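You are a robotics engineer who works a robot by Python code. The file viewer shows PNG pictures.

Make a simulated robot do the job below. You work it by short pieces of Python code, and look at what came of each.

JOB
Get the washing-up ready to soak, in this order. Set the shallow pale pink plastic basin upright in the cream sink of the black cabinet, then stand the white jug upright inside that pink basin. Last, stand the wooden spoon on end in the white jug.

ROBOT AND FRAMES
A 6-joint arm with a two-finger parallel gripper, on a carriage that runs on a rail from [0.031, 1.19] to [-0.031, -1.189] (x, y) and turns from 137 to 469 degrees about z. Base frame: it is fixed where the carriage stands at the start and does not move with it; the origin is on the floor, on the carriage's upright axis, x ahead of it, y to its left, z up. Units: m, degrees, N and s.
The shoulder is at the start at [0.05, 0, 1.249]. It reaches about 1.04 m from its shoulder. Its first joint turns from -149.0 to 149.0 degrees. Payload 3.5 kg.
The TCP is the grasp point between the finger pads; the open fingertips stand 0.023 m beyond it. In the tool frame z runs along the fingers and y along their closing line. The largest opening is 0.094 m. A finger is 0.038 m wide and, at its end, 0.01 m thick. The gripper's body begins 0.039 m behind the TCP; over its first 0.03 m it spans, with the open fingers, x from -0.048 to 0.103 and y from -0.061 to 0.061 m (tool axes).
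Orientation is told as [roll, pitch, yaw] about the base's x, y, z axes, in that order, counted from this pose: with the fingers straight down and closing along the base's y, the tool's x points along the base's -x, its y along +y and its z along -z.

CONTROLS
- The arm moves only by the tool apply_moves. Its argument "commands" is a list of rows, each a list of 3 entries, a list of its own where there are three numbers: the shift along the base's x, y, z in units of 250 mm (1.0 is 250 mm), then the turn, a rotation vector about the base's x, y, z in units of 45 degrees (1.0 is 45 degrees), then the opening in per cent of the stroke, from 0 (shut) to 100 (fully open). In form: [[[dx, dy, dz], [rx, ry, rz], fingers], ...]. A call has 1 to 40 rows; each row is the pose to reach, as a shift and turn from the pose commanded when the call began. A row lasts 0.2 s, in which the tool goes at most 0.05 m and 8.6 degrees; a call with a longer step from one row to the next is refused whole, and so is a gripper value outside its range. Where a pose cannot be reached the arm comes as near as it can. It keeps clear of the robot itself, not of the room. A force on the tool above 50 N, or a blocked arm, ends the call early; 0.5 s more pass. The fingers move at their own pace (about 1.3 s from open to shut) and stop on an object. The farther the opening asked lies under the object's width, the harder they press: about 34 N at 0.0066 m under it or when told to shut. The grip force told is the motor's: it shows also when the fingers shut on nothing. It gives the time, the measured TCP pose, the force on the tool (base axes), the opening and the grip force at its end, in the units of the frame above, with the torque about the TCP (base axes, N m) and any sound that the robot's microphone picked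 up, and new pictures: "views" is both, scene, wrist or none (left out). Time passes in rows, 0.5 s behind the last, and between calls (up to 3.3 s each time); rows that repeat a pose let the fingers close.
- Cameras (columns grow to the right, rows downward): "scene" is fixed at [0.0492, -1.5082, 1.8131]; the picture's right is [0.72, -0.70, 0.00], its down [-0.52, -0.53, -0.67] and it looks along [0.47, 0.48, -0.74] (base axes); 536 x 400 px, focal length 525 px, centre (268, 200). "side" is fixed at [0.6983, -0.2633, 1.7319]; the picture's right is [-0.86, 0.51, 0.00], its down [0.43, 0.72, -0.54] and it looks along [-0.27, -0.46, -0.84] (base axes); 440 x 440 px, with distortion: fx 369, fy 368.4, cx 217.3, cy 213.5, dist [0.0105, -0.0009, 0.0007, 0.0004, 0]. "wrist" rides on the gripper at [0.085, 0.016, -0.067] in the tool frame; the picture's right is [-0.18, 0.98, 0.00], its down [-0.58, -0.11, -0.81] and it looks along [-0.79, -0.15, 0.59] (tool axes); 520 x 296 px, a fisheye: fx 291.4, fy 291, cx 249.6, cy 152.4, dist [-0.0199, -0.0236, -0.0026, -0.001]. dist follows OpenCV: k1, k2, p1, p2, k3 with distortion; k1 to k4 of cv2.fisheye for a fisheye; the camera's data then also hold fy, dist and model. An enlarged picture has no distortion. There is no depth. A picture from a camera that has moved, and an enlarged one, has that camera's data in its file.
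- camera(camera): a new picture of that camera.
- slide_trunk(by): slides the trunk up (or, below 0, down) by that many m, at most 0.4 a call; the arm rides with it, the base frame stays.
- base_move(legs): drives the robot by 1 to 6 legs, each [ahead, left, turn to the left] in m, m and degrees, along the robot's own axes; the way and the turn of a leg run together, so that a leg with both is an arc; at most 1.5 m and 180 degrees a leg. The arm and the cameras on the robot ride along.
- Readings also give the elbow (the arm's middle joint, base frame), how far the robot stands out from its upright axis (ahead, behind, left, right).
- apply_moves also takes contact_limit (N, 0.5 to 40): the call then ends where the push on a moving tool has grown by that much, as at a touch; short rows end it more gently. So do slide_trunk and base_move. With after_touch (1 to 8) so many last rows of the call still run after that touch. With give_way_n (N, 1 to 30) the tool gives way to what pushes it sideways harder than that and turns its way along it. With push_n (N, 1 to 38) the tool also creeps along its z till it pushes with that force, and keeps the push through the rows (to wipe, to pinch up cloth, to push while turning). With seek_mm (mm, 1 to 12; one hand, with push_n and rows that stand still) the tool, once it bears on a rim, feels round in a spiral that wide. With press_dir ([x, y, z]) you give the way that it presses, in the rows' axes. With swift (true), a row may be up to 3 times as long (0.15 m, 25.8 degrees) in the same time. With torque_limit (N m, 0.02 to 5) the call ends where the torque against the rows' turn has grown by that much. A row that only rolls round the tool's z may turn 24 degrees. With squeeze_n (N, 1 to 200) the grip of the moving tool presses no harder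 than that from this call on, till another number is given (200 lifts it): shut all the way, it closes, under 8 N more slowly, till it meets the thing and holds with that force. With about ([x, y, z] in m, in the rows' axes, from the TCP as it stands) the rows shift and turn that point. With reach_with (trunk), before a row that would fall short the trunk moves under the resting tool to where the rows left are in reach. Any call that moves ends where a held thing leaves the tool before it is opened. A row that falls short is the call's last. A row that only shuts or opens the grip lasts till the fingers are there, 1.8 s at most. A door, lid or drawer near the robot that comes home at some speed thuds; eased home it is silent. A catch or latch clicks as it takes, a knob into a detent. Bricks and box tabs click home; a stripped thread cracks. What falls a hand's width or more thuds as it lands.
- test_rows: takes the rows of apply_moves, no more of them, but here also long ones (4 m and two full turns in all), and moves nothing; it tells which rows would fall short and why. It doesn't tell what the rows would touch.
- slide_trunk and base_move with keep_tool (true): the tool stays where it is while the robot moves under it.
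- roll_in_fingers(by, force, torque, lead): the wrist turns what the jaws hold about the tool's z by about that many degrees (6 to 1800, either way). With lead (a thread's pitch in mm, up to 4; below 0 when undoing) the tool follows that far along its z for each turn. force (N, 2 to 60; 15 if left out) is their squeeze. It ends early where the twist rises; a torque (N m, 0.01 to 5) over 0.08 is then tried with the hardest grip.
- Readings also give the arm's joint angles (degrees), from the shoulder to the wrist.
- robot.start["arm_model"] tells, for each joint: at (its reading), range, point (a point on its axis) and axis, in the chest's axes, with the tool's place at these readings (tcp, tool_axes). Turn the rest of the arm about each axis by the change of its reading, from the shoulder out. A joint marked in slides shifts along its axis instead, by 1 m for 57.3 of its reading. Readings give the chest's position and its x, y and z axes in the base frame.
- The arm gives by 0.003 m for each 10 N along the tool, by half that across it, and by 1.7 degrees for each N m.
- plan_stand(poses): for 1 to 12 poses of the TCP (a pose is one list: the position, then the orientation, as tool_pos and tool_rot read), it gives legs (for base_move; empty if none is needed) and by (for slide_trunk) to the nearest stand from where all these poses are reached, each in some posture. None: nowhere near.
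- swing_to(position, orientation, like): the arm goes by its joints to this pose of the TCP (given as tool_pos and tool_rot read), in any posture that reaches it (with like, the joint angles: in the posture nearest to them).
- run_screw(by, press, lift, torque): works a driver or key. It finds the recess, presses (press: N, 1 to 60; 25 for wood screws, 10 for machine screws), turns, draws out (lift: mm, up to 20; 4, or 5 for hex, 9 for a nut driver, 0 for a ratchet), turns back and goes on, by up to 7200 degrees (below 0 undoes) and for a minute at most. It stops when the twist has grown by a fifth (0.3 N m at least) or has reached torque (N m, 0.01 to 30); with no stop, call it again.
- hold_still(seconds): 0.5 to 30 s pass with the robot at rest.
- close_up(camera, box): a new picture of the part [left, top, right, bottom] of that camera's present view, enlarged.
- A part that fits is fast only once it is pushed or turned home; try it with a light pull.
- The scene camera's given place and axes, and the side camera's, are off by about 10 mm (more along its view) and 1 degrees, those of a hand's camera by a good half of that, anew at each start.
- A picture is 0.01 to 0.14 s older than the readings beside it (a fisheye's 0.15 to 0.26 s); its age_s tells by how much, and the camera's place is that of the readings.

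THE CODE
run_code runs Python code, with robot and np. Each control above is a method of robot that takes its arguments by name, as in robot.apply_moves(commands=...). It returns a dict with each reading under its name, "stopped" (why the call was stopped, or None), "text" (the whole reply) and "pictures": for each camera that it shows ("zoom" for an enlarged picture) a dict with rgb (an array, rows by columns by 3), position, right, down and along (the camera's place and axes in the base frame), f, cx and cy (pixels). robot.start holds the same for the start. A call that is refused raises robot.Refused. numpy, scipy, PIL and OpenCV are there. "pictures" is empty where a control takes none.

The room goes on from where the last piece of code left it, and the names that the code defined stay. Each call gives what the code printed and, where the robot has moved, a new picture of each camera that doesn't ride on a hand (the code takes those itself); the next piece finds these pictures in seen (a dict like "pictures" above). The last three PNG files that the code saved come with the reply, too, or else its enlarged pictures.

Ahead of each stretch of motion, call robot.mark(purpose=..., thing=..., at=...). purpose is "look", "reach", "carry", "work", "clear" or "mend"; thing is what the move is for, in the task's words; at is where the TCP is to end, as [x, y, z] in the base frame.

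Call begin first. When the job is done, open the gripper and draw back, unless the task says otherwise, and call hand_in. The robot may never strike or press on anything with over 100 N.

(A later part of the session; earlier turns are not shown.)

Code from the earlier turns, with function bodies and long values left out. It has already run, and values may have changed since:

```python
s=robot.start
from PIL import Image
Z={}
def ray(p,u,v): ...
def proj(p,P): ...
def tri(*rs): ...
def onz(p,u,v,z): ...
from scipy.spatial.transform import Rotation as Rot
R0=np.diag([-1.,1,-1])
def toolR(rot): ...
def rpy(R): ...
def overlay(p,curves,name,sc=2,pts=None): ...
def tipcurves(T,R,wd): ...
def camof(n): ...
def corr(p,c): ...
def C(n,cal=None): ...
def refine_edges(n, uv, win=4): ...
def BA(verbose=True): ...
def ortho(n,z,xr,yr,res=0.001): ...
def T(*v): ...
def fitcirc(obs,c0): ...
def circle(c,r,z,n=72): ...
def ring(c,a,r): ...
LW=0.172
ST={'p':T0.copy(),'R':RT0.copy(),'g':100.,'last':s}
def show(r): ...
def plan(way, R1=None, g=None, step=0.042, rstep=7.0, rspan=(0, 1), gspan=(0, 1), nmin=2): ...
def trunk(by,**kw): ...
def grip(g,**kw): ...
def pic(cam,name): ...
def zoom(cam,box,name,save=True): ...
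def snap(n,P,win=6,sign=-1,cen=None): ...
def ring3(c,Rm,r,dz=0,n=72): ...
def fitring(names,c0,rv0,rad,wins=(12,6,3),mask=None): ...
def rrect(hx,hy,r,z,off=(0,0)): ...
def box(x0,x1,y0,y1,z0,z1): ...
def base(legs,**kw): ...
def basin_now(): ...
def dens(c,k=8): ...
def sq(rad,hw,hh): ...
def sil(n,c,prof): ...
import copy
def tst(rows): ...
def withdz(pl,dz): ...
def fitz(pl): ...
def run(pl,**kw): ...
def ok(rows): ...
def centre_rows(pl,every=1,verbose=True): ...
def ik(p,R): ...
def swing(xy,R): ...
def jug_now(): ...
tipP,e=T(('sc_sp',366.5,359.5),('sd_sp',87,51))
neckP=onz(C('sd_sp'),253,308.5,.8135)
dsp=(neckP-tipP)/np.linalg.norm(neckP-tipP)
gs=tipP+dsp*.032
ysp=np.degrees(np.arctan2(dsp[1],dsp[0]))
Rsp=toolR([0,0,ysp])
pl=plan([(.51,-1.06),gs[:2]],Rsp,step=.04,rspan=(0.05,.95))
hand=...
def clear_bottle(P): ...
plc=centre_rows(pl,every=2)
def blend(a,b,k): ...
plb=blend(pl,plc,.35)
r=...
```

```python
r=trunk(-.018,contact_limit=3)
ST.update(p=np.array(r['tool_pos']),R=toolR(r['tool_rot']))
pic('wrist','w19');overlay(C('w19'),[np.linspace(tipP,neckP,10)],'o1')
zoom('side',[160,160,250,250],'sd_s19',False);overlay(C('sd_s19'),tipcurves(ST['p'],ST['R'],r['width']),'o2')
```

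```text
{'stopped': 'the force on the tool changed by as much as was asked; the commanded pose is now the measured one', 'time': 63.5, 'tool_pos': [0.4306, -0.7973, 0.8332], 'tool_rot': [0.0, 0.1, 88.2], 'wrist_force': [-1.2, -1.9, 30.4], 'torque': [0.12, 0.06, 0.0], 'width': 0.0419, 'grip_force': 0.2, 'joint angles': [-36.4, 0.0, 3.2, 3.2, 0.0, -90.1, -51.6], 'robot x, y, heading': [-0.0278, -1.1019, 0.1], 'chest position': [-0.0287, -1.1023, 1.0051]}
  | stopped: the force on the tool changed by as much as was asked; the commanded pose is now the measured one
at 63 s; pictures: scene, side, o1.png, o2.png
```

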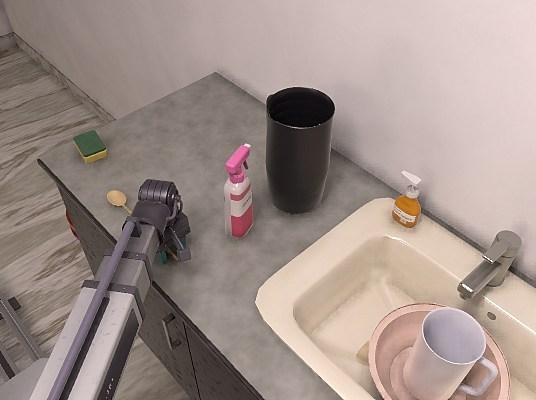

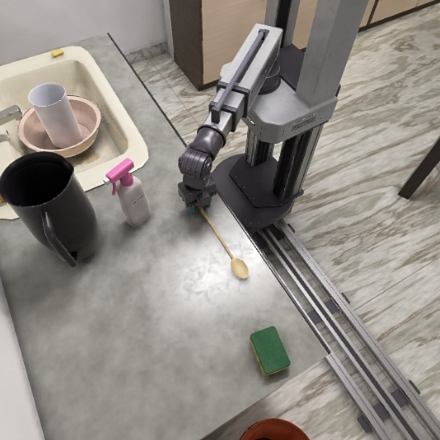

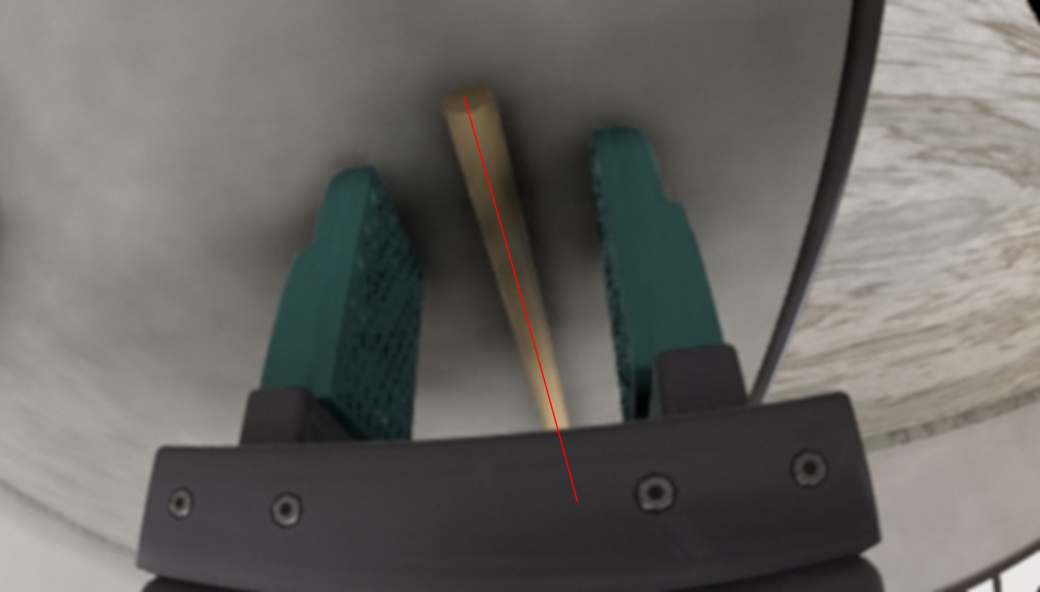

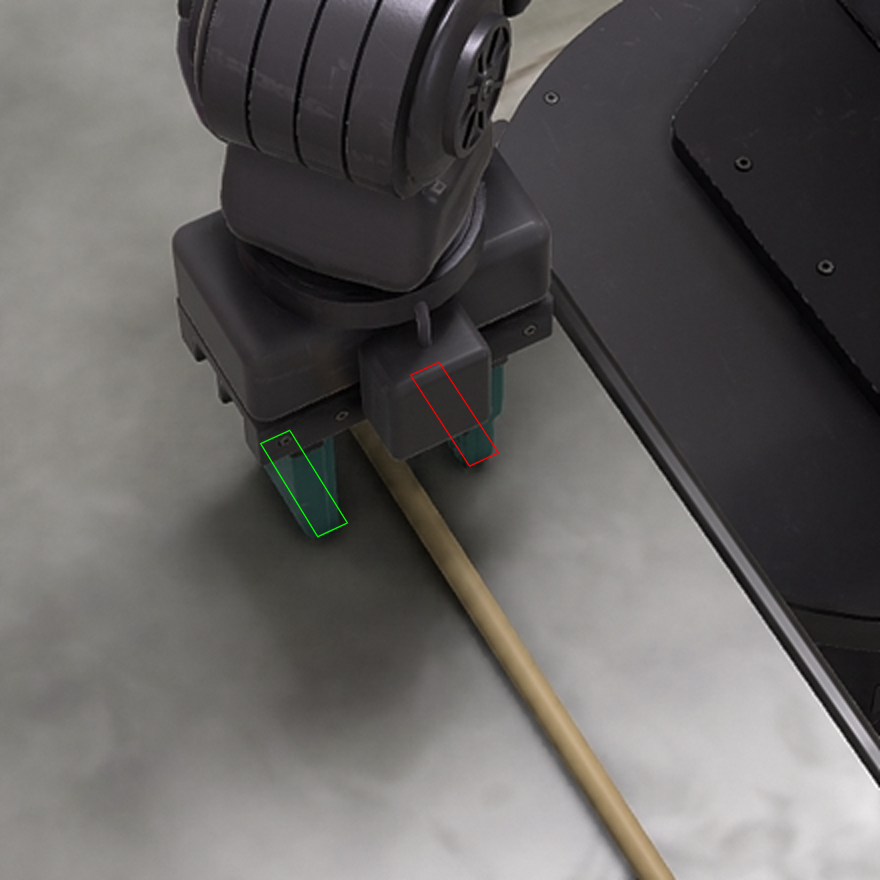

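```python
try:
    r=trunk(.001)
except robot.Refused as ex: print('refused',ex)
```

```text
{'stopped': None, 'time': 63.9, 'tool_pos': [0.4306, -0.7973, 0.8332], 'tool_rot': [0.0, 0.1, 88.2], 'wrist_force': [-1.5, -2.3, 31.2], 'torque': [0.05, 0.06, 0.02], 'width': 0.0419, 'grip_force': 0.0, 'joint angles': [-36.4, 0.0, 3.2, 3.2, 0.0, -90.1, -51.6], 'robot x, y, heading': [-0.0278, -1.1019, 0.1], 'chest position': [-0.0288, -1.1023, 1.005]}
at 64 s; pictures: scene, side
```

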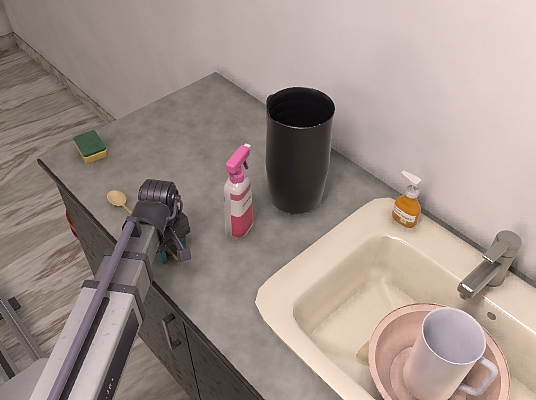

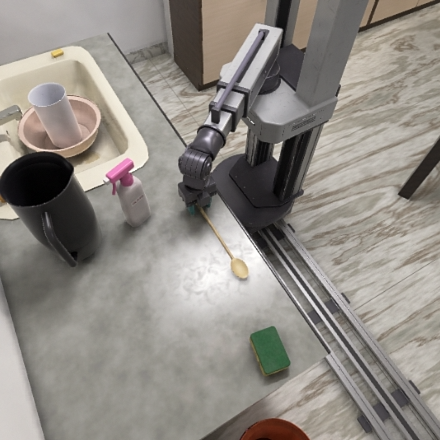

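```python
print(r['trunk travel left (down, up)'])
r=trunk(.002);print(r['trunk travel left (down, up)'])
pic('wrist','w20');Image.fromarray(np.hstack([Z['w19']['rgb'][20:200,150:350],Z['w20']['rgb'][20:200,150:350]])).resize((1200,540),Image.BICUBIC).save('o1.png')
```

```text
[-0.53, 0.44]
{'stopped': None, 'time': 64.6, 'tool_pos': [0.4322, -0.7977, 0.8349], 'tool_rot': [-0.1, 0.2, 88.2], 'wrist_force': [0.2, 0.1, 0.5], 'torque': [0.04, 0.01, 0.0], 'width': 0.042, 'grip_force': 0.0, 'joint angles': [-36.5, 0.0, 3.2, 3.2, -0.2, -90.1, -51.6], 'robot x, y, heading': [-0.0278, -1.1018, 0.1], 'chest position': [-0.0273, -1.1019, 1.0075]}
[-0.532, 0.438]
at 65 s; pictures: scene, side, o1.png
```

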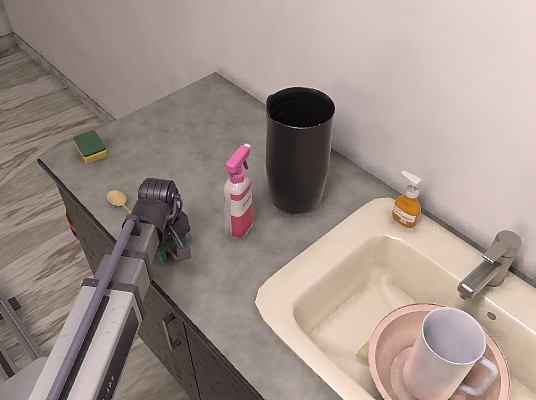

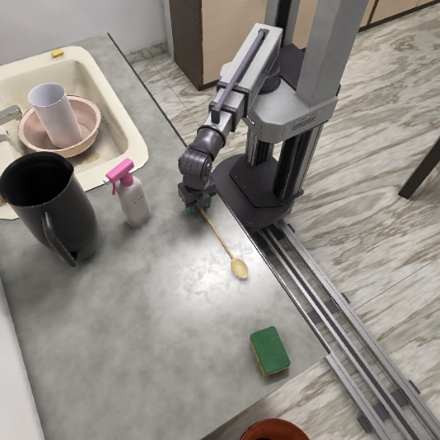

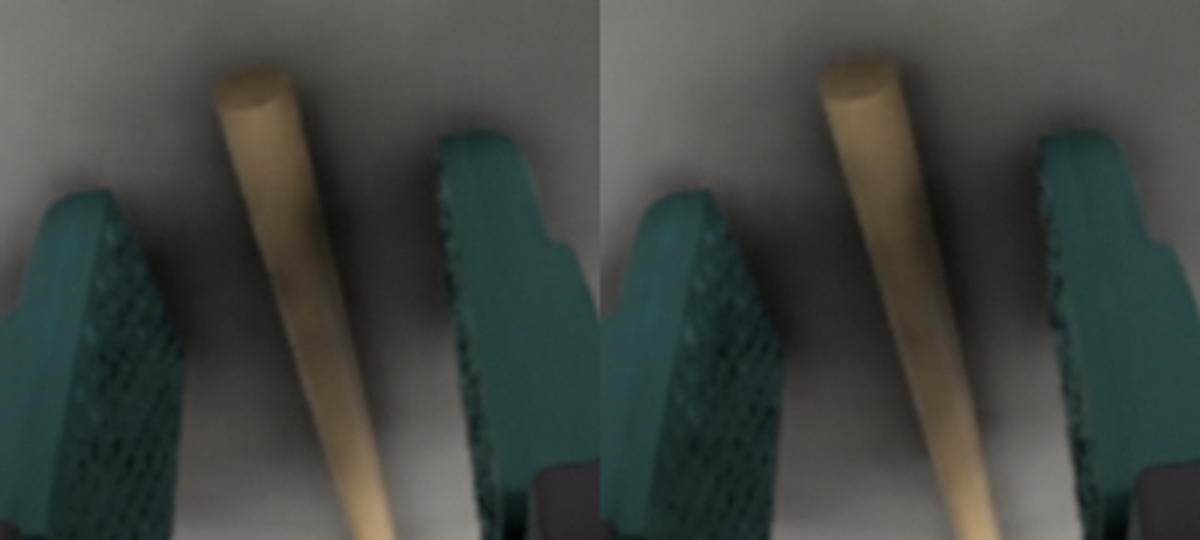

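```python
r=grip(0,squeeze_n=28)
ST.update(p=np.array(r['tool_pos']),R=toolR(r['tool_rot']))
pic('wrist','w21');Image.fromarray(Z['w21']['rgb']).resize((1040,592),Image.BICUBIC).save('o1.png')
zoom('side',[165,175,275,290],'sd_s21')
```

```text
{'stopped': None, 'time': 66.2, 'tool_pos': [0.4312, -0.7974, 0.8343], 'tool_rot': [-0.1, 0.2, 88.2], 'wrist_force': [1.0, 0.0, 1.3], 'torque': [0.02, 0.03, 0.02], 'width': 0.0077, 'grip_force': 27.5, 'joint angles': [-36.4, 0.0, 3.2, 3.2, -0.2, -90.1, -51.5], 'robot x, y, heading': [-0.0278, -1.1018, 0.1], 'chest position': [-0.0272, -1.1018, 1.0078]}
  | mean force: [0.12, -0.17, 0.12]
  | joints allow a turn about the tool's z of: [220.0, -120.0]
at 66 s; pictures: scene, side, o1.png, sd_s21.png
```

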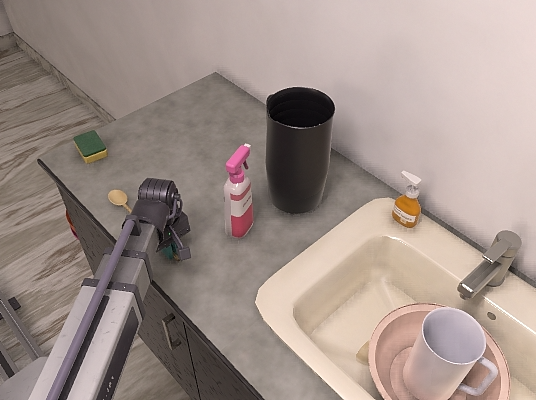

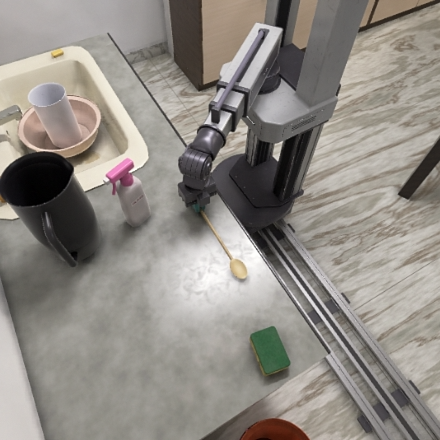

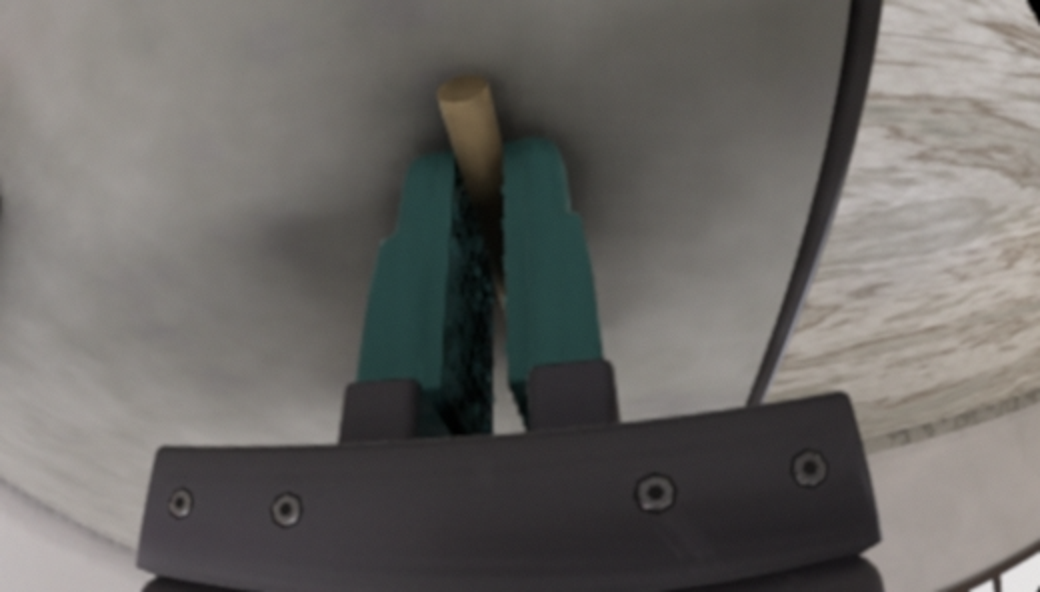

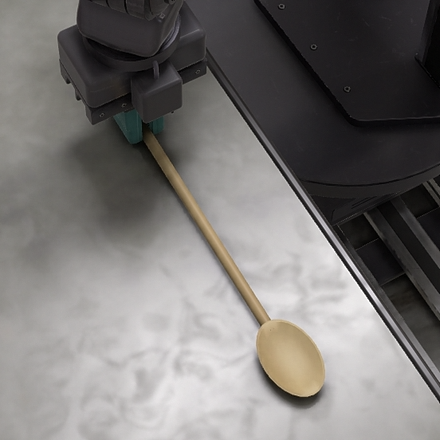

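```python
robot.mark(purpose='carry',thing='wooden spoon',at=[.668,-1.44,.955])
r=trunk(.03)
pic('wrist','w22');Image.fromarray(np.hstack([Z['w21']['rgb'][20:200,150:350],Z['w22']['rgb'][20:200,150:350]])).resize((1200,540),Image.BICUBIC).save('o1.png')
zoom('side',[165,175,275,290],'sd_s22');zoom('scene',[95,165,215,270],'sc_s22')
```

```text
{'stopped': None, 'time': 67.2, 'tool_pos': [0.4328, -0.7981, 0.8646], 'tool_rot': [0.0, 0.2, 88.2], 'wrist_force': [0.4, -0.4, -0.2], 'torque': [-0.04, 0.01, 0.01], 'width': 0.0077, 'grip_force': 27.4, 'joint angles': [-36.4, 0.0, 3.2, 3.2, -0.2, -90.1, -51.6], 'robot x, y, heading': [-0.0278, -1.1018, 0.1], 'chest position': [-0.0287, -1.1005, 1.0359]}
at 67 s; pictures: scene, side, o1.png, sd_s22.png, sc_s22.png
```

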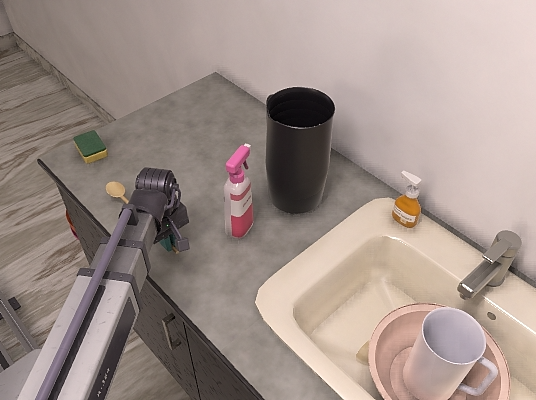

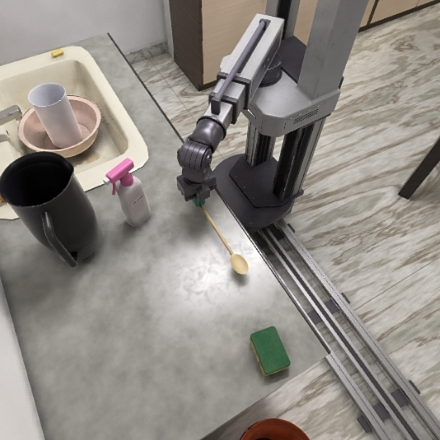

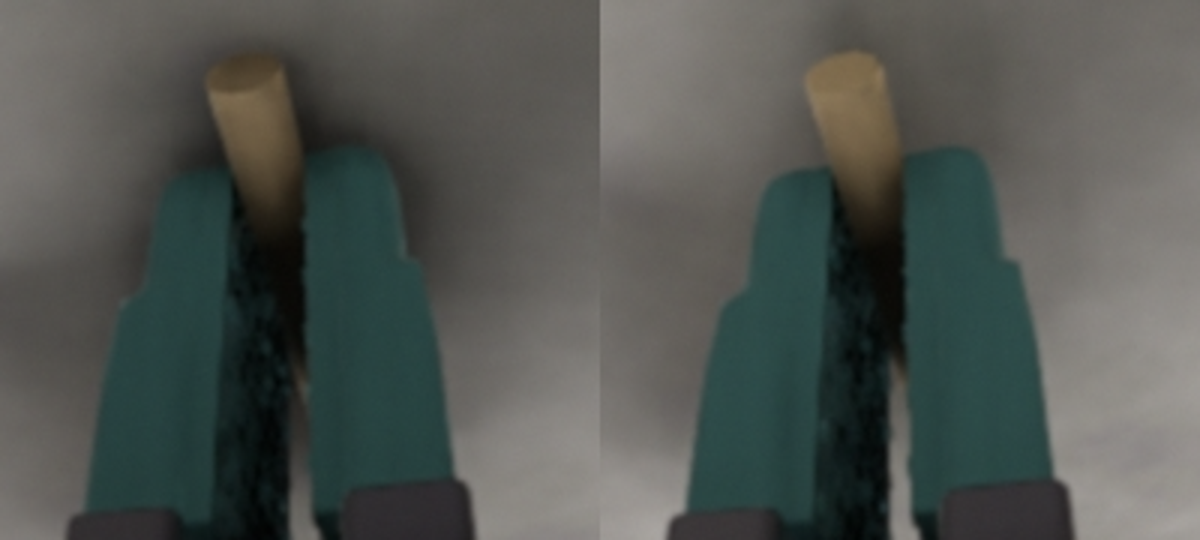

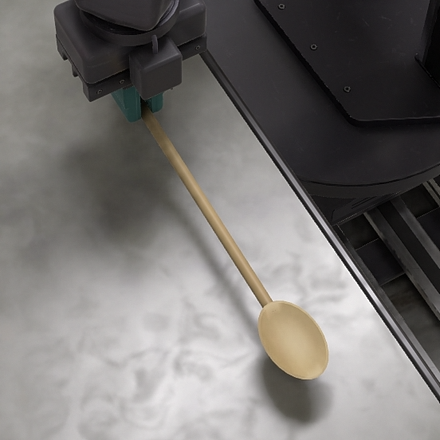

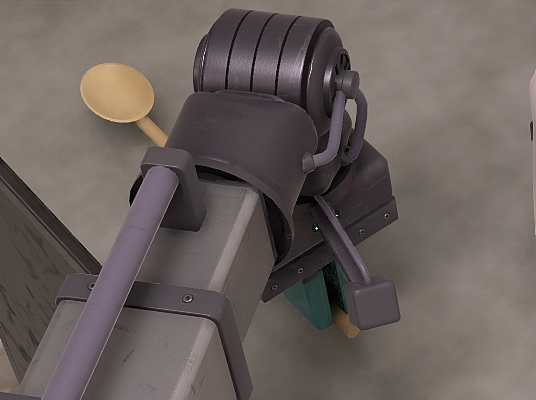

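```python
ST.update(p=np.array([.4318,-.7978,.8643]),R=toolR(r['tool_rot']))
bc,e=T(('sc_s22',117,93),('sd_s22',293.5,340));print(bc,e)
bct=ST['R'].T@(bc-ST['p']);print('bowl centre in tool',bct)
be=onz(C('sd_s22'),317,376,bc[2]);bet=ST['R'].T@(be-ST['p']);print('bowl end',bet)
print('neck',ST['R'].T@(T(('sc_s22',140,121),('sd_s22',266,305))[0]-ST['p']))
J2,e=fitcirc([('sc_j17',refine_edges('sc_j17',[(307,257),(322,225),(358,214),(400,228),(428,255),(436,285),(422,317),(385,329),(340,313),(315,285)],2)),('sd_j17',refine_edges('sd_j17',[(111,148),(125,118),(160,98),(205,90),(245,100),(261,124),(248,152),(210,177),(165,186),(125,172)],2))],[.67,-1.39,.89,.06]);print('jug rim',J2,e)
def fkfull(q,cz):
    am=s['arm_model'];axes=np.array(am['axis']);at=np.array(am['at']);M=np.eye(3)
    for i in (0,4,5,6): M=M@Rot.from_rotvec(axes[i]/np.linalg.norm(axes[i])*np.radians(q[i]-at[i])).as_matrix()
    R=M@R0;c=np.array(ST['last']['chest position']);a=-np.radians(q[0]);rad=.4+(q[2]+q[3])/57.3
    return np.array([c[0]+.05+rad*np.cos(a),c[1]+rad*np.sin(a),cz])+LW*R[:,2],R
spoon=np.array([[x,0,.02] for x in np.linspace(.033,-.2,12)]+[bct+[.03*np.cos(t),.022*np.sin(t),0] for t in np.linspace(0,6.28,12)])
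def finalR(az,lean): return Rot.from_euler('z',az+90,degrees=True).as_matrix()@Rot.from_euler('x',-(90-lean),degrees=True).as_matrix()@toolR([0,0,90])
def clear_spout(P): return np.linalg.norm(np.maximum(np.maximum([.765,-1.38,.865]-P,P-[.93,-1.335,.918]),0),axis=1).min()
def clear_jug(P): return np.hypot(np.maximum(np.hypot(P[:,0]-J2[0],P[:,1]-J2[1])-.06,0),np.maximum(P[:,2]-J2[2],0)).min()
q0=np.array(r['joint angles']);cz=1.24
for az in (-90,-70,-60,-50,-40,-30,-20):
    Rf=finalR(az,14);pf=np.array([J2[0],J2[1],0])-Rf@bet;pf[2]=cz+LW*Rf[2,2];q1=np.array(ik(pf,Rf))
    PP=[fkfull(q0+(q1-q0)*t,cz) for t in np.linspace(0,1,41)]
    A=np.concatenate([p_+np.vstack([spoon,hand])@R_.T for p_,R_ in PP])
    print(az,np.round(q1,0),'bottle %.3f spout %.3f jug %.3f zmin %.3f'%(clear_bottle(A),clear_spout(A),clear_jug(A),A[:,2].min()),pf)
```

```text
[ 0.4399 -0.565   0.8474] [0.0001 0.0001]
bowl centre in tool [-0.233  -0.0007  0.0161]
bowl end [-0.2631 -0.0004  0.016 ]
neck [-0.2014 -0.0011  0.0183]
jug rim [ 0.6698 -1.391   0.8925  0.0597] 0.002303169114921115
-90 [ 15.   0.   8.   8. -76. -76. -94.] bottle 0.000 spout 0.063 jug 0.041 zmin 0.923 [ 0.6694 -1.4392  1.1984]
-70 [  16.    0.    7.    7.  -73.  -55. -100.] bottle 0.000 spout 0.067 jug 0.042 zmin 0.928 [ 0.6859 -1.4365  1.1984]
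-60 [  18.    0.    6.    6.  -70.  -44. -105.] bottle 0.000 spout 0.070 jug 0.043 zmin 0.931 [ 0.6935 -1.433   1.1984]
-50 [  19.    0.    6.    6.  -64.  -33. -112.] bottle 0.000 spout 0.073 jug 0.043 zmin 0.932 [ 0.7004 -1.4282  1.1984]
-40 [  21.    0.    6.    6.  -52.  -23. -125.] bottle 0.000 spout 0.078 jug 0.043 zmin 0.933 [ 0.7064 -1.4223  1.1984]
-30 [  23.    0.    6.    6.  -26.  -16. -153.] bottle 0.000 spout 0.086 jug 0.042 zmin 0.932 [ 0.7113 -1.4155  1.1984]
-20 [  25.    0.    6.    6.   19.  -15. -200.] bottle 0.000 spout 0.090 jug 0.043 zmin 0.933 [ 0.7149 -1.4079  1.1984]
at 67 s; pictures: none, as the robot has not moved
```

```python
r=trunk(1.235-ST['last']['chest position'][2])
ST.update(p=np.array([.4315,-.798,r['tool_pos'][2]]),R=toolR(r['tool_rot']))
Rf=finalR(-90,14)
# handle's axis 3 mm short of touching the far rim once the bowl is on the jug's floor
zfloor=J2[2]-.204
pz=zfloor-(Rf@bet)[2];hx=(J2[2]-.006-pz-(Rf@[0,0,.02])[2])/Rf[2,0];hp=Rf@np.array([hx,0,.02])
pf=np.array([J2[0],J2[1]-(.0555-.0045-.004),0])-hp;pf[2]=pz
print('final tcp',pf,'bowl end',pf+Rf@bet,'hand-jug',clear_jug(pf+hand@Rf.T),'hand-spout',clear_spout(pf+hand@Rf.T),'wrist z',pz-LW*Rf[2,2])
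pl=plan([(.50,-1.17),pf[:2]],Rf,step=.046,rspan=(0,.95))
A=[q+np.vstack([spoon,hand])@R_.T for q,R_ in zip(pl['Q'],pl['Rs'])]
print(len(pl['rows']));print('bottle',np.round([clear_bottle(a) for a in A],3));print('jug',np.round([clear_jug(a) for a in A],3));print('spout',min(clear_spout(a) for a in A))
for q,R_ in list(zip(pl['Q'],pl['Rs']))[::2]: print(q,np.round(ik(q,R_),1))
print([float(round(dz,4)) for dz in np.arange(-.005,.0051,.0005) if ok([[[0,0,dz/.25],[0,0,0],0]])])
print(tst(pl['rows']));plc=centre_rows(pl,every=2)
```

```text
{'stopped': None, 'time': 70.0, 'tool_pos': [0.433, -0.7985, 1.0631], 'tool_rot': [-0.1, 0.2, 88.2], 'wrist_force': [-0.8, -0.8, -0.1], 'torque': [-0.02, 0.03, 0.01], 'width': 0.0077, 'grip_force': 27.4, 'joint angles': [-36.4, 0.0, 3.2, 3.2, -0.2, -90.1, -51.6], 'robot x, y, heading': [-0.0278, -1.1018, 0.1], 'chest position': [-0.0269, -1.1013, 1.2352]}
final tcp [ 0.6698 -1.4327  0.9477] bowl end [ 0.6702 -1.3845  0.6885] hand-jug 0.018289004314921753 hand-spout 0.03968423680518177 wrist z 0.9892734826712469
19
bottle [0.087 0.085 0.083 0.077 0.078 0.089 0.087 0.07  0.066 0.08  0.109 0.148
 0.192 0.241 0.293 0.347 0.395 0.43  0.451 0.458]
jug [0.534 0.529 0.512 0.487 0.459 0.422 0.387 0.355 0.326 0.302 0.28  0.257
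 0.235 0.194 0.144 0.094 0.048 0.043 0.043 0.043]
spout 0.08252161442302135
[ 0.4315 -0.798   1.0631] [-36.7   0.    3.1   3.1  -0.2 -90.  -51.5]
[ 0.4343 -0.8323  1.0635] [-34.4   0.    2.8   2.8  -3.4 -92.3 -54. ]
[ 0.442  -0.9154  1.0679] [-28.3   0.    2.2   2.2 -11.9 -96.4 -60.8]
[ 0.4533 -0.9993  1.077 ] [-21.5   0.    1.8   1.8 -21.7 -98.5 -68.8]
[ 0.4703 -1.0809  1.0906] [-14.2   0.    1.8   1.8 -32.  -97.9 -76.9]
[ 0.4956 -1.1593  1.1083] [ -7.    0.    2.2   2.2 -42.3 -95.  -84. ]
[ 0.531  -1.2336  1.1296] [ -0.4   0.    3.1   3.1 -52.2 -90.5 -89.2]
[ 0.5749 -1.3046  1.154 ] [  5.3   0.    4.4   4.4 -61.8 -85.5 -92.2]
[ 0.6243 -1.3734  1.1806] [ 10.3   0.    6.1   6.1 -71.3 -80.3 -93.2]
[ 0.6646 -1.4259  1.1935] [ 13.8   0.    7.5   7.5 -75.6 -76.6 -93.4]
[-0.003, -0.0025, -0.002, -0.0015, -0.001, -0.0005, -0.0, 0.0005, 0.001, 0.0015, 0.002, 0.0025]
would fall short: row 16, 17, 18 (row 16: the arm can't take that pose from this posture; short by 0.036 m and 3.0 degrees; another posture of the arm reaches the last pose; with reach_with the robot 
[(2, -3.3, 1.8), (4, -2.5, 2.5), (6, -1.2, 4.2), (8, -2.2, 3.3), (10, -2.2, 3.3), (12, -3.2, 2.8), (14, -6.0, 0.0), (16, -7.8, -1.2), (18, -6.8, 0.3), (19, -6.0, 0.5)]
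at 70 s; pictures: scene, side
```

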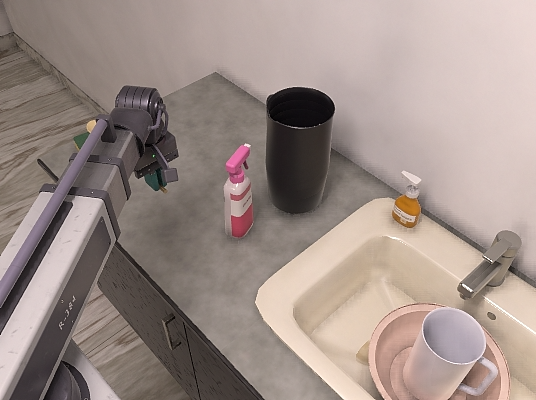

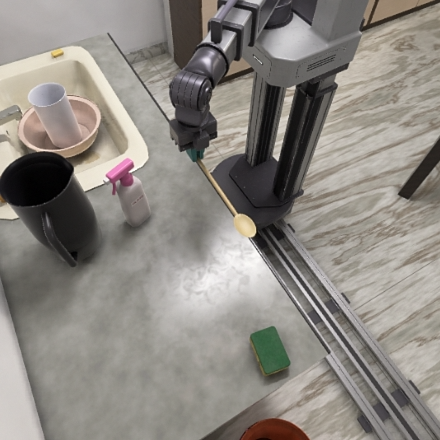

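```python
for st in (.0495,.04,.035,.03,.025):
    q=plan([(.50,-1.17),pf[:2]],Rf,step=st,rspan=(0,.95));print(st,len(q['rows']),tst(q['rows'])[:110])
q=plan([(.50,-1.17),pf[:2]],Rf,step=.03,rspan=(0,.95));qc=centre_rows(q,every=2)
q2=plan([(.44,-.9)],None,step=.006);print(len(q2['rows']));centre_rows(q2,every=4)
```

```text
0.0495 18 would fall short: row 16, 17, 18 (row 16: the arm can't take that pose from this posture; short by 0.037 m and
0.04 21 would fall short: row 16, 17, 18 (row 16: the arm can't take that pose from this posture; short by 0.032 m and
0.035 24 would fall short: row 16, 17, 18 (row 16: the arm can't take that pose from this posture; short by 0.024 m and
0.03 28 would fall short: row 16, 25, 26 (row 16: the arm can't take that pose from this posture; short by 0.011 m and
0.025 33 every row is in reach
[(2, -2.8, 2.3), (4, -2.5, 2.5), (6, -1.2, 3.8), (8, -2.5, 3.0), (10, -2.5, 3.0), (12, -3.0, 2.5), (14, -5.0, 0.5), (16, -6.0, 0.0), (18, -5.8, 0.3), (20, -4.0, 2.0), (22, -4.7, 1.8), (24, -5.2, 1.3), (26, -6.8, 0.3), (28, -4.5, 2.0)]
20
[(4, -2.3, 2.8), (8, -2.5, 2.5), (12, -2.8, 2.3), (16, -4.0, 1.0), (20, -3.3, 2.8)]
at 70 s; pictures: scene, side
```

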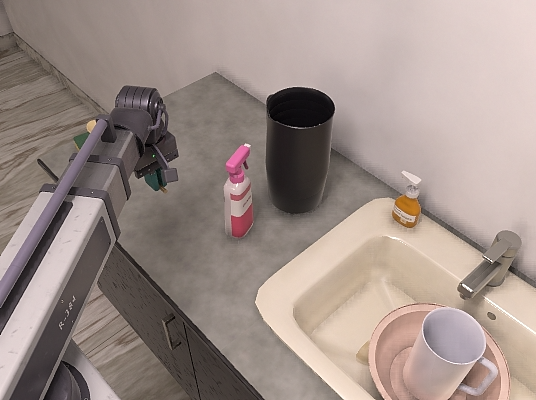

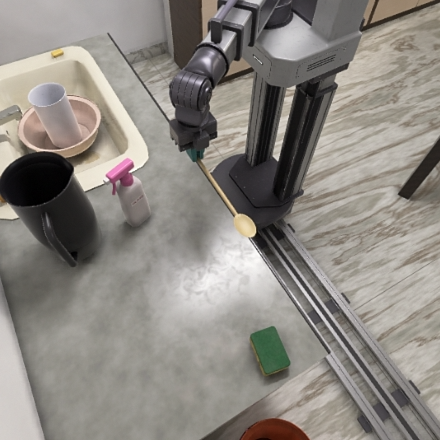

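```python
pl=plan([(.50,-1.17),pf[:2]],Rf,step=.024,rspan=(0,.95));plc=centre_rows(pl,every=2)
plb=blend(pl,plc,.25);print(len(plb['rows']),tst(plb['rows']))
robot.mark(purpose='carry',thing='wooden spoon',at=[float(v) for v in pf])
r=run(plb);print(ST['p'])
pic('wrist','w23');Image.fromarray(Z['w23']['rgb']).resize((1040,592),Image.BICUBIC).save('o1.png')
```

```text
[(2, -2.8, 2.3), (4, -2.5, 2.5), (6, -1.8, 3.8), (8, -2.3, 2.8), (10, -2.5, 3.0), (12, -3.0, 2.5), (14, -4.5, 1.0), (16, -5.5, -0.0), (18, -5.0, 0.5), (20, -4.0, 2.0), (22, -4.2, 1.8), (24, -5.0, 1.5), (26, -6.0, 0.5), (28, -4.0, 2.5), (30, -5.5, 1.0), (32, -5.0, 1.5), (34, -4.0, 2.5)]
34 every row is in reach
{'stopped': None, 'time': 72.4, 'tool_pos': [0.455, -1.003, 1.0772], 'tool_rot': [-0.1, 23.1, 88.6], 'wrist_force': [-0.3, -0.4, 0.2], 'torque': [-0.05, -0.02, 0.01], 'width': 0.0077, 'grip_force': 26.9, 'joint angles': [-20.6, 0.0, 1.9, 1.9, -21.7, -98.5, -69.4], 'robot x, y, heading': [-0.0278, -1.1018, 0.1], 'chest position': [-0.0266, -1.1014, 1.2362]}
  | out of reach, approached as far as the arm can: row 11 (row 11: the arm can't take that pose from this posture; short by 0.011 m and 1.0 degrees)
  | joints allow a turn about the tool's z of: [240.0, -100.0]
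[ 0.455  -1.003   1.0772]
at 72 s; pictures: scene, side, o1.png
```

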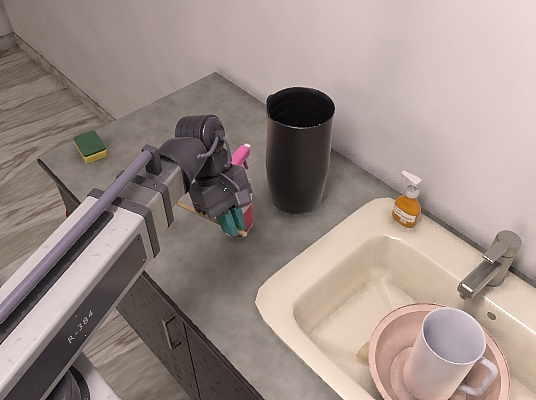

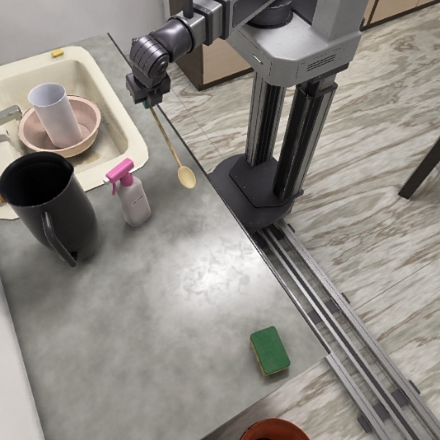

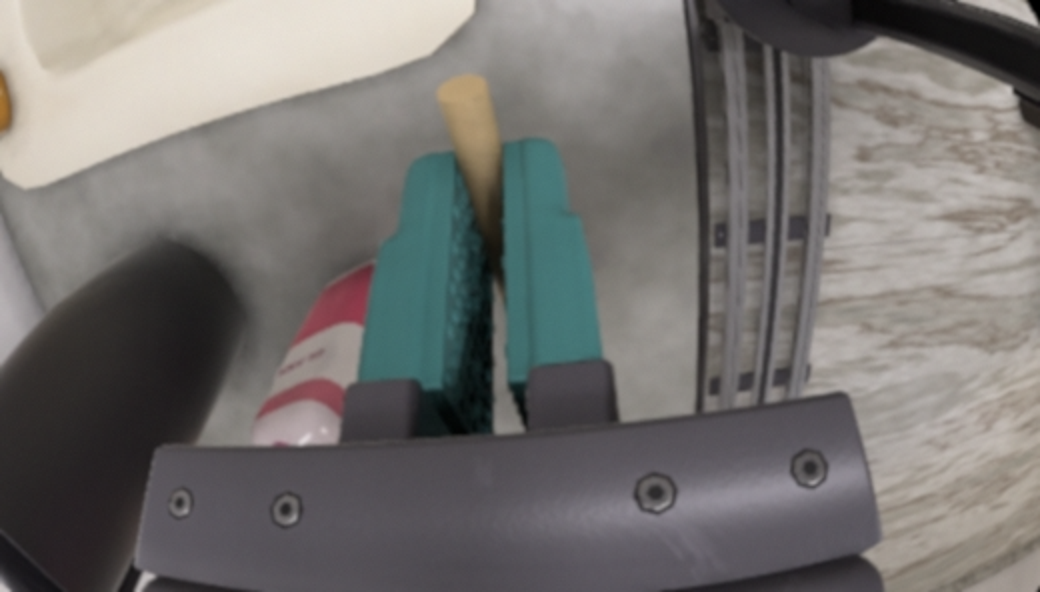

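```python
q0=np.array(r['joint angles']);cz=r['chest position'][2]
def finalP(az,lean=14,gap=.004):
    Rf=finalR(az,lean);pz=zfloor-(Rf@bet)[2];hx=(J2[2]-.006-pz-(Rf@[0,0,.02])[2])/Rf[2,0];hp=Rf@np.array([hx,0,.02])
    a=np.radians(az);pf=np.array([J2[0],J2[1],0])+(.0555-.0045-gap)*np.array([np.cos(a),np.sin(a),0])-hp;pf[2]=pz;return pf,Rf
def swingcheck(q0,q1):
    PP=[fkfull(q0+(q1-q0)*t,cz) for t in np.linspace(0,1,61)]
    A=[p_+np.vstack([spoon,hand])@R_.T for p_,R_ in PP];cb=[clear_bottle(a) for a in A];i=int(np.argmin(cb));A=np.concatenate(A)
    return 'bottle %.3f spout %.3f jug %.3f zmin %.3f'%(min(cb),clear_spout(A),clear_jug(A),A[:,2].min()),PP[i][0]+PP[i][1]@bct
for az in (-100,-90,-80,-70,-60,-50,-40,-30):
    pf,Rf=finalP(az);pa=pf.copy();pa[2]=cz+LW*Rf[2,2];q1=np.array(ik(pa,Rf))
    print(az,np.round(q1,0),*swingcheck(q0,q1),'final hand-spout %.3f'%clear_spout(pf+hand@Rf.T))
zoom('side',[90,140,190,240],'sd_bot',False)
overlay(C('sd_bot'),[circle([.607,-.853],.05,z) for z in (.81,.95,1.045)],'o1')
overlay(C('sc_j13'),[circle([.607,-.853],.05,z) for z in (.81,.95,1.045)],'o2')
```

```text
-100 [ 14.   0.   8.   8. -76. -86. -91.] bottle 0.000 spout 0.076 jug 0.036 zmin 0.915 [ 0.5444 -0.8881  0.9525] final hand-spout 0.040
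-90 [ 14.   0.   8.   8. -76. -76. -94.] bottle 0.000 spout 0.076 jug 0.036 zmin 0.916 [ 0.5446 -0.8867  0.9539] final hand-spout 0.040
-80 [ 15.   0.   7.   7. -75. -66. -96.] bottle 0.000 spout 0.078 jug 0.037 zmin 0.918 [ 0.5449 -0.8853  0.9555] final hand-spout 0.040
-70 [  16.    0.    7.    7.  -73.  -55. -100.] bottle 0.000 spout 0.079 jug 0.037 zmin 0.920 [ 0.5392 -0.8756  0.9585] final hand-spout 0.042
-60 [  17.    0.    6.    6.  -70.  -45. -105.] bottle 0.000 spout 0.082 jug 0.038 zmin 0.922 [ 0.5391 -0.8734  0.9608] final hand-spout 0.047
-50 [  19.    0.    6.    6.  -64.  -34. -112.] bottle 0.000 spout 0.085 jug 0.038 zmin 0.923 [ 0.5375 -0.8696  0.9637] final hand-spout 0.046
-40 [  21.    0.    5.    5.  -53.  -24. -125.] bottle 0.000 spout 0.089 jug 0.038 zmin 0.924 [ 0.542  -0.8762  0.9669] final hand-spout 0.036
-30 [  23.    0.    5.    5.  -26.  -16. -153.] bottle 0.007 spout 0.094 jug 0.036 zmin 0.922 [ 0.5383 -0.8909  0.9746] final hand-spout 0.029
at 72 s; pictures: o1.png, o2.png
```

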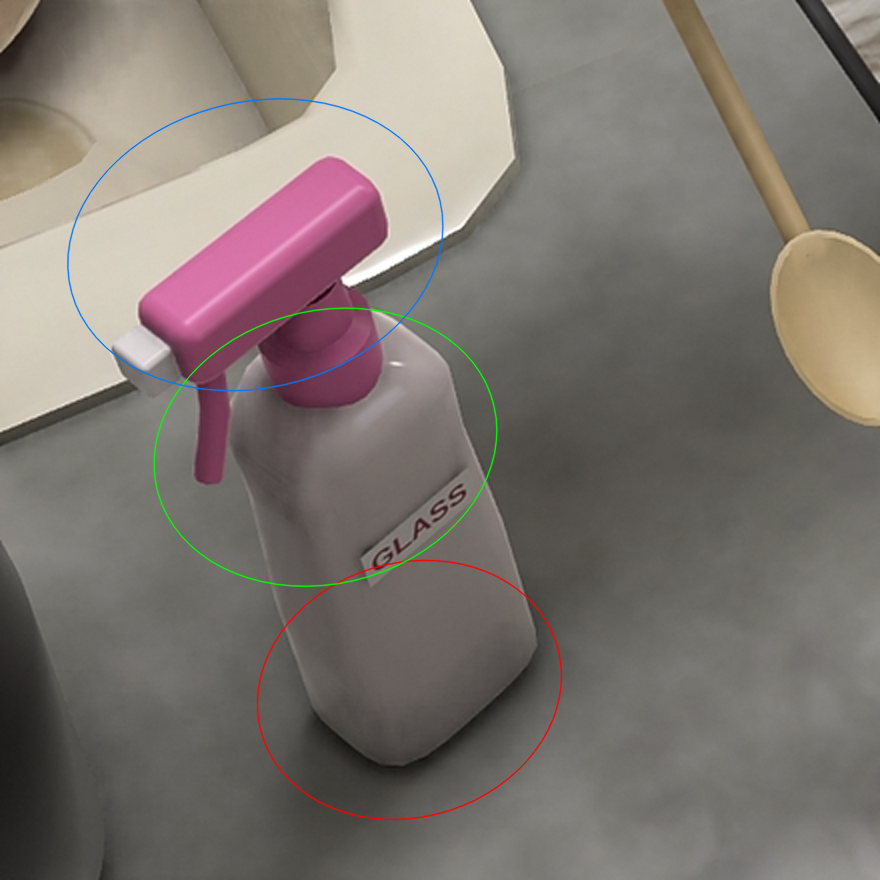

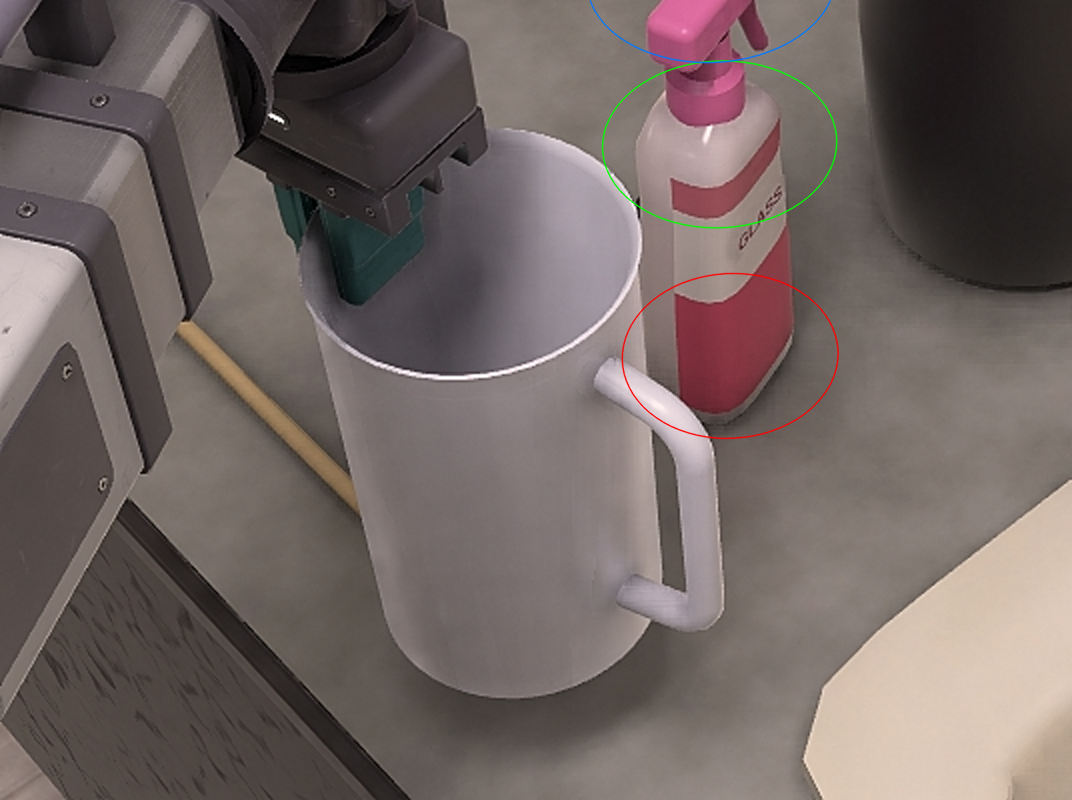

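```python
pf,Rf=finalP(-90)
pl=plan([(.50,-1.17),pf[:2]],Rf,step=.024,rspan=(0,.93))
A=[q+np.vstack([spoon,hand])@R_.T for q,R_ in zip(pl['Q'],pl['Rs'])]
cb=min(clear_bottle(a) for a in A);cj=min(clear_jug(a) for a in A);print(len(pl['rows']),cb,cj)
band=[dz for dz in np.arange(-.005,.0051,.0005) if ok([[[0,0,dz/.25],[0,0,0],0]])];print(band[0],band[-1])
pl=withdz(pl,float(np.mean(band)));print(tst(pl['rows']))
if cb>.05 and cj>.025:
    robot.mark(purpose='carry',thing='wooden spoon',at=[float(v) for v in pf])
    r=run(pl)
    if r['bad'] and not r['stopped']:
        q0=np.array(r['joint angles']);cz=r['chest position'][2];pa=pf.copy();pa[2]=cz+LW*Rf[2,2]
        msg,_=swingcheck(q0,np.array(ik(pa,Rf)));print(msg)
        if float(msg.split()[1])>.06: r=swing(pf[:2],Rf)
pic('wrist','w24');Image.fromarray(Z['w24']['rgb']).resize((1040,592),Image.BICUBIC).save('o1.png')
zoom('scene',[330,200,536,400],'sc_s24',False);zoom('side',[0,0,150,150],'sd_s24',False)
Tn=np.array(r['tool_pos']);Rn=toolR(r['tool_rot']);sp=Tn+spoon@Rn.T
for n_,o in (('sc_s24','o2'),('sd_s24','o3')): overlay(C(n_),[sp[:12],sp[12:],circle(J2,.06,J2[2])],o)
```

```text
25 0.06284228802211822 0.03999805049410854
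-0.004000000000000001 0.0014999999999999944
would fall short: row 16, 17, 18, 19 (row 16: the arm can't take that pose from this posture; short by 0.025 m and 2.0 degrees; another posture of the arm reaches the last pose; with reach_with the ro
{'stopped': None, 'time': 76.3, 'tool_pos': [0.5719, -1.3058, 1.1555], 'tool_rot': [-0.2, 62.0, 89.7], 'wrist_force': [0.0, 0.8, 0.7], 'torque': [0.02, -0.02, -0.01], 'width': 0.0077, 'grip_force': 27.9, 'joint angles': [5.6, 0.0, 4.4, 4.4, -61.9, -85.4, -92.4], 'robot x, y, heading': [-0.0278, -1.1018, 0.1], 'chest position': [-0.0287, -1.1014, 1.2371]}
  | out of reach, approached as far as the arm can: row 17 (row 17: the arm can't take that pose from this posture; short by 0.013 m and 1.0 degrees)
  | joints allow a turn about the tool's z of: [260.0, -80.0]
bottle 0.297 spout 0.083 jug 0.038 zmin 0.918
to [ 0.6698 -1.4327  1.1955] [ 14.2   0.    7.7   7.7 -75.6 -76.2 -93.5]
{'stopped': None, 'time': 77.4, 'tool_pos': [0.669, -1.4328, 1.1932], 'tool_rot': [0.4, 76.2, 90.3], 'wrist_force': [0.5, -0.6, -0.5], 'torque': [0.04, 0.0, 0.0], 'width': 0.0077, 'grip_force': 27.7, 'joint angles': [14.4, 0.0, 7.7, 7.7, -75.7, -76.2, -93.6], 'robot x, y, heading': [-0.0278, -1.1018, 0.1], 'chest position': [-0.0301, -1.1011, 1.2349]}
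at 77 s; pictures: scene, side, o1.png, o2.png, o3.png
```

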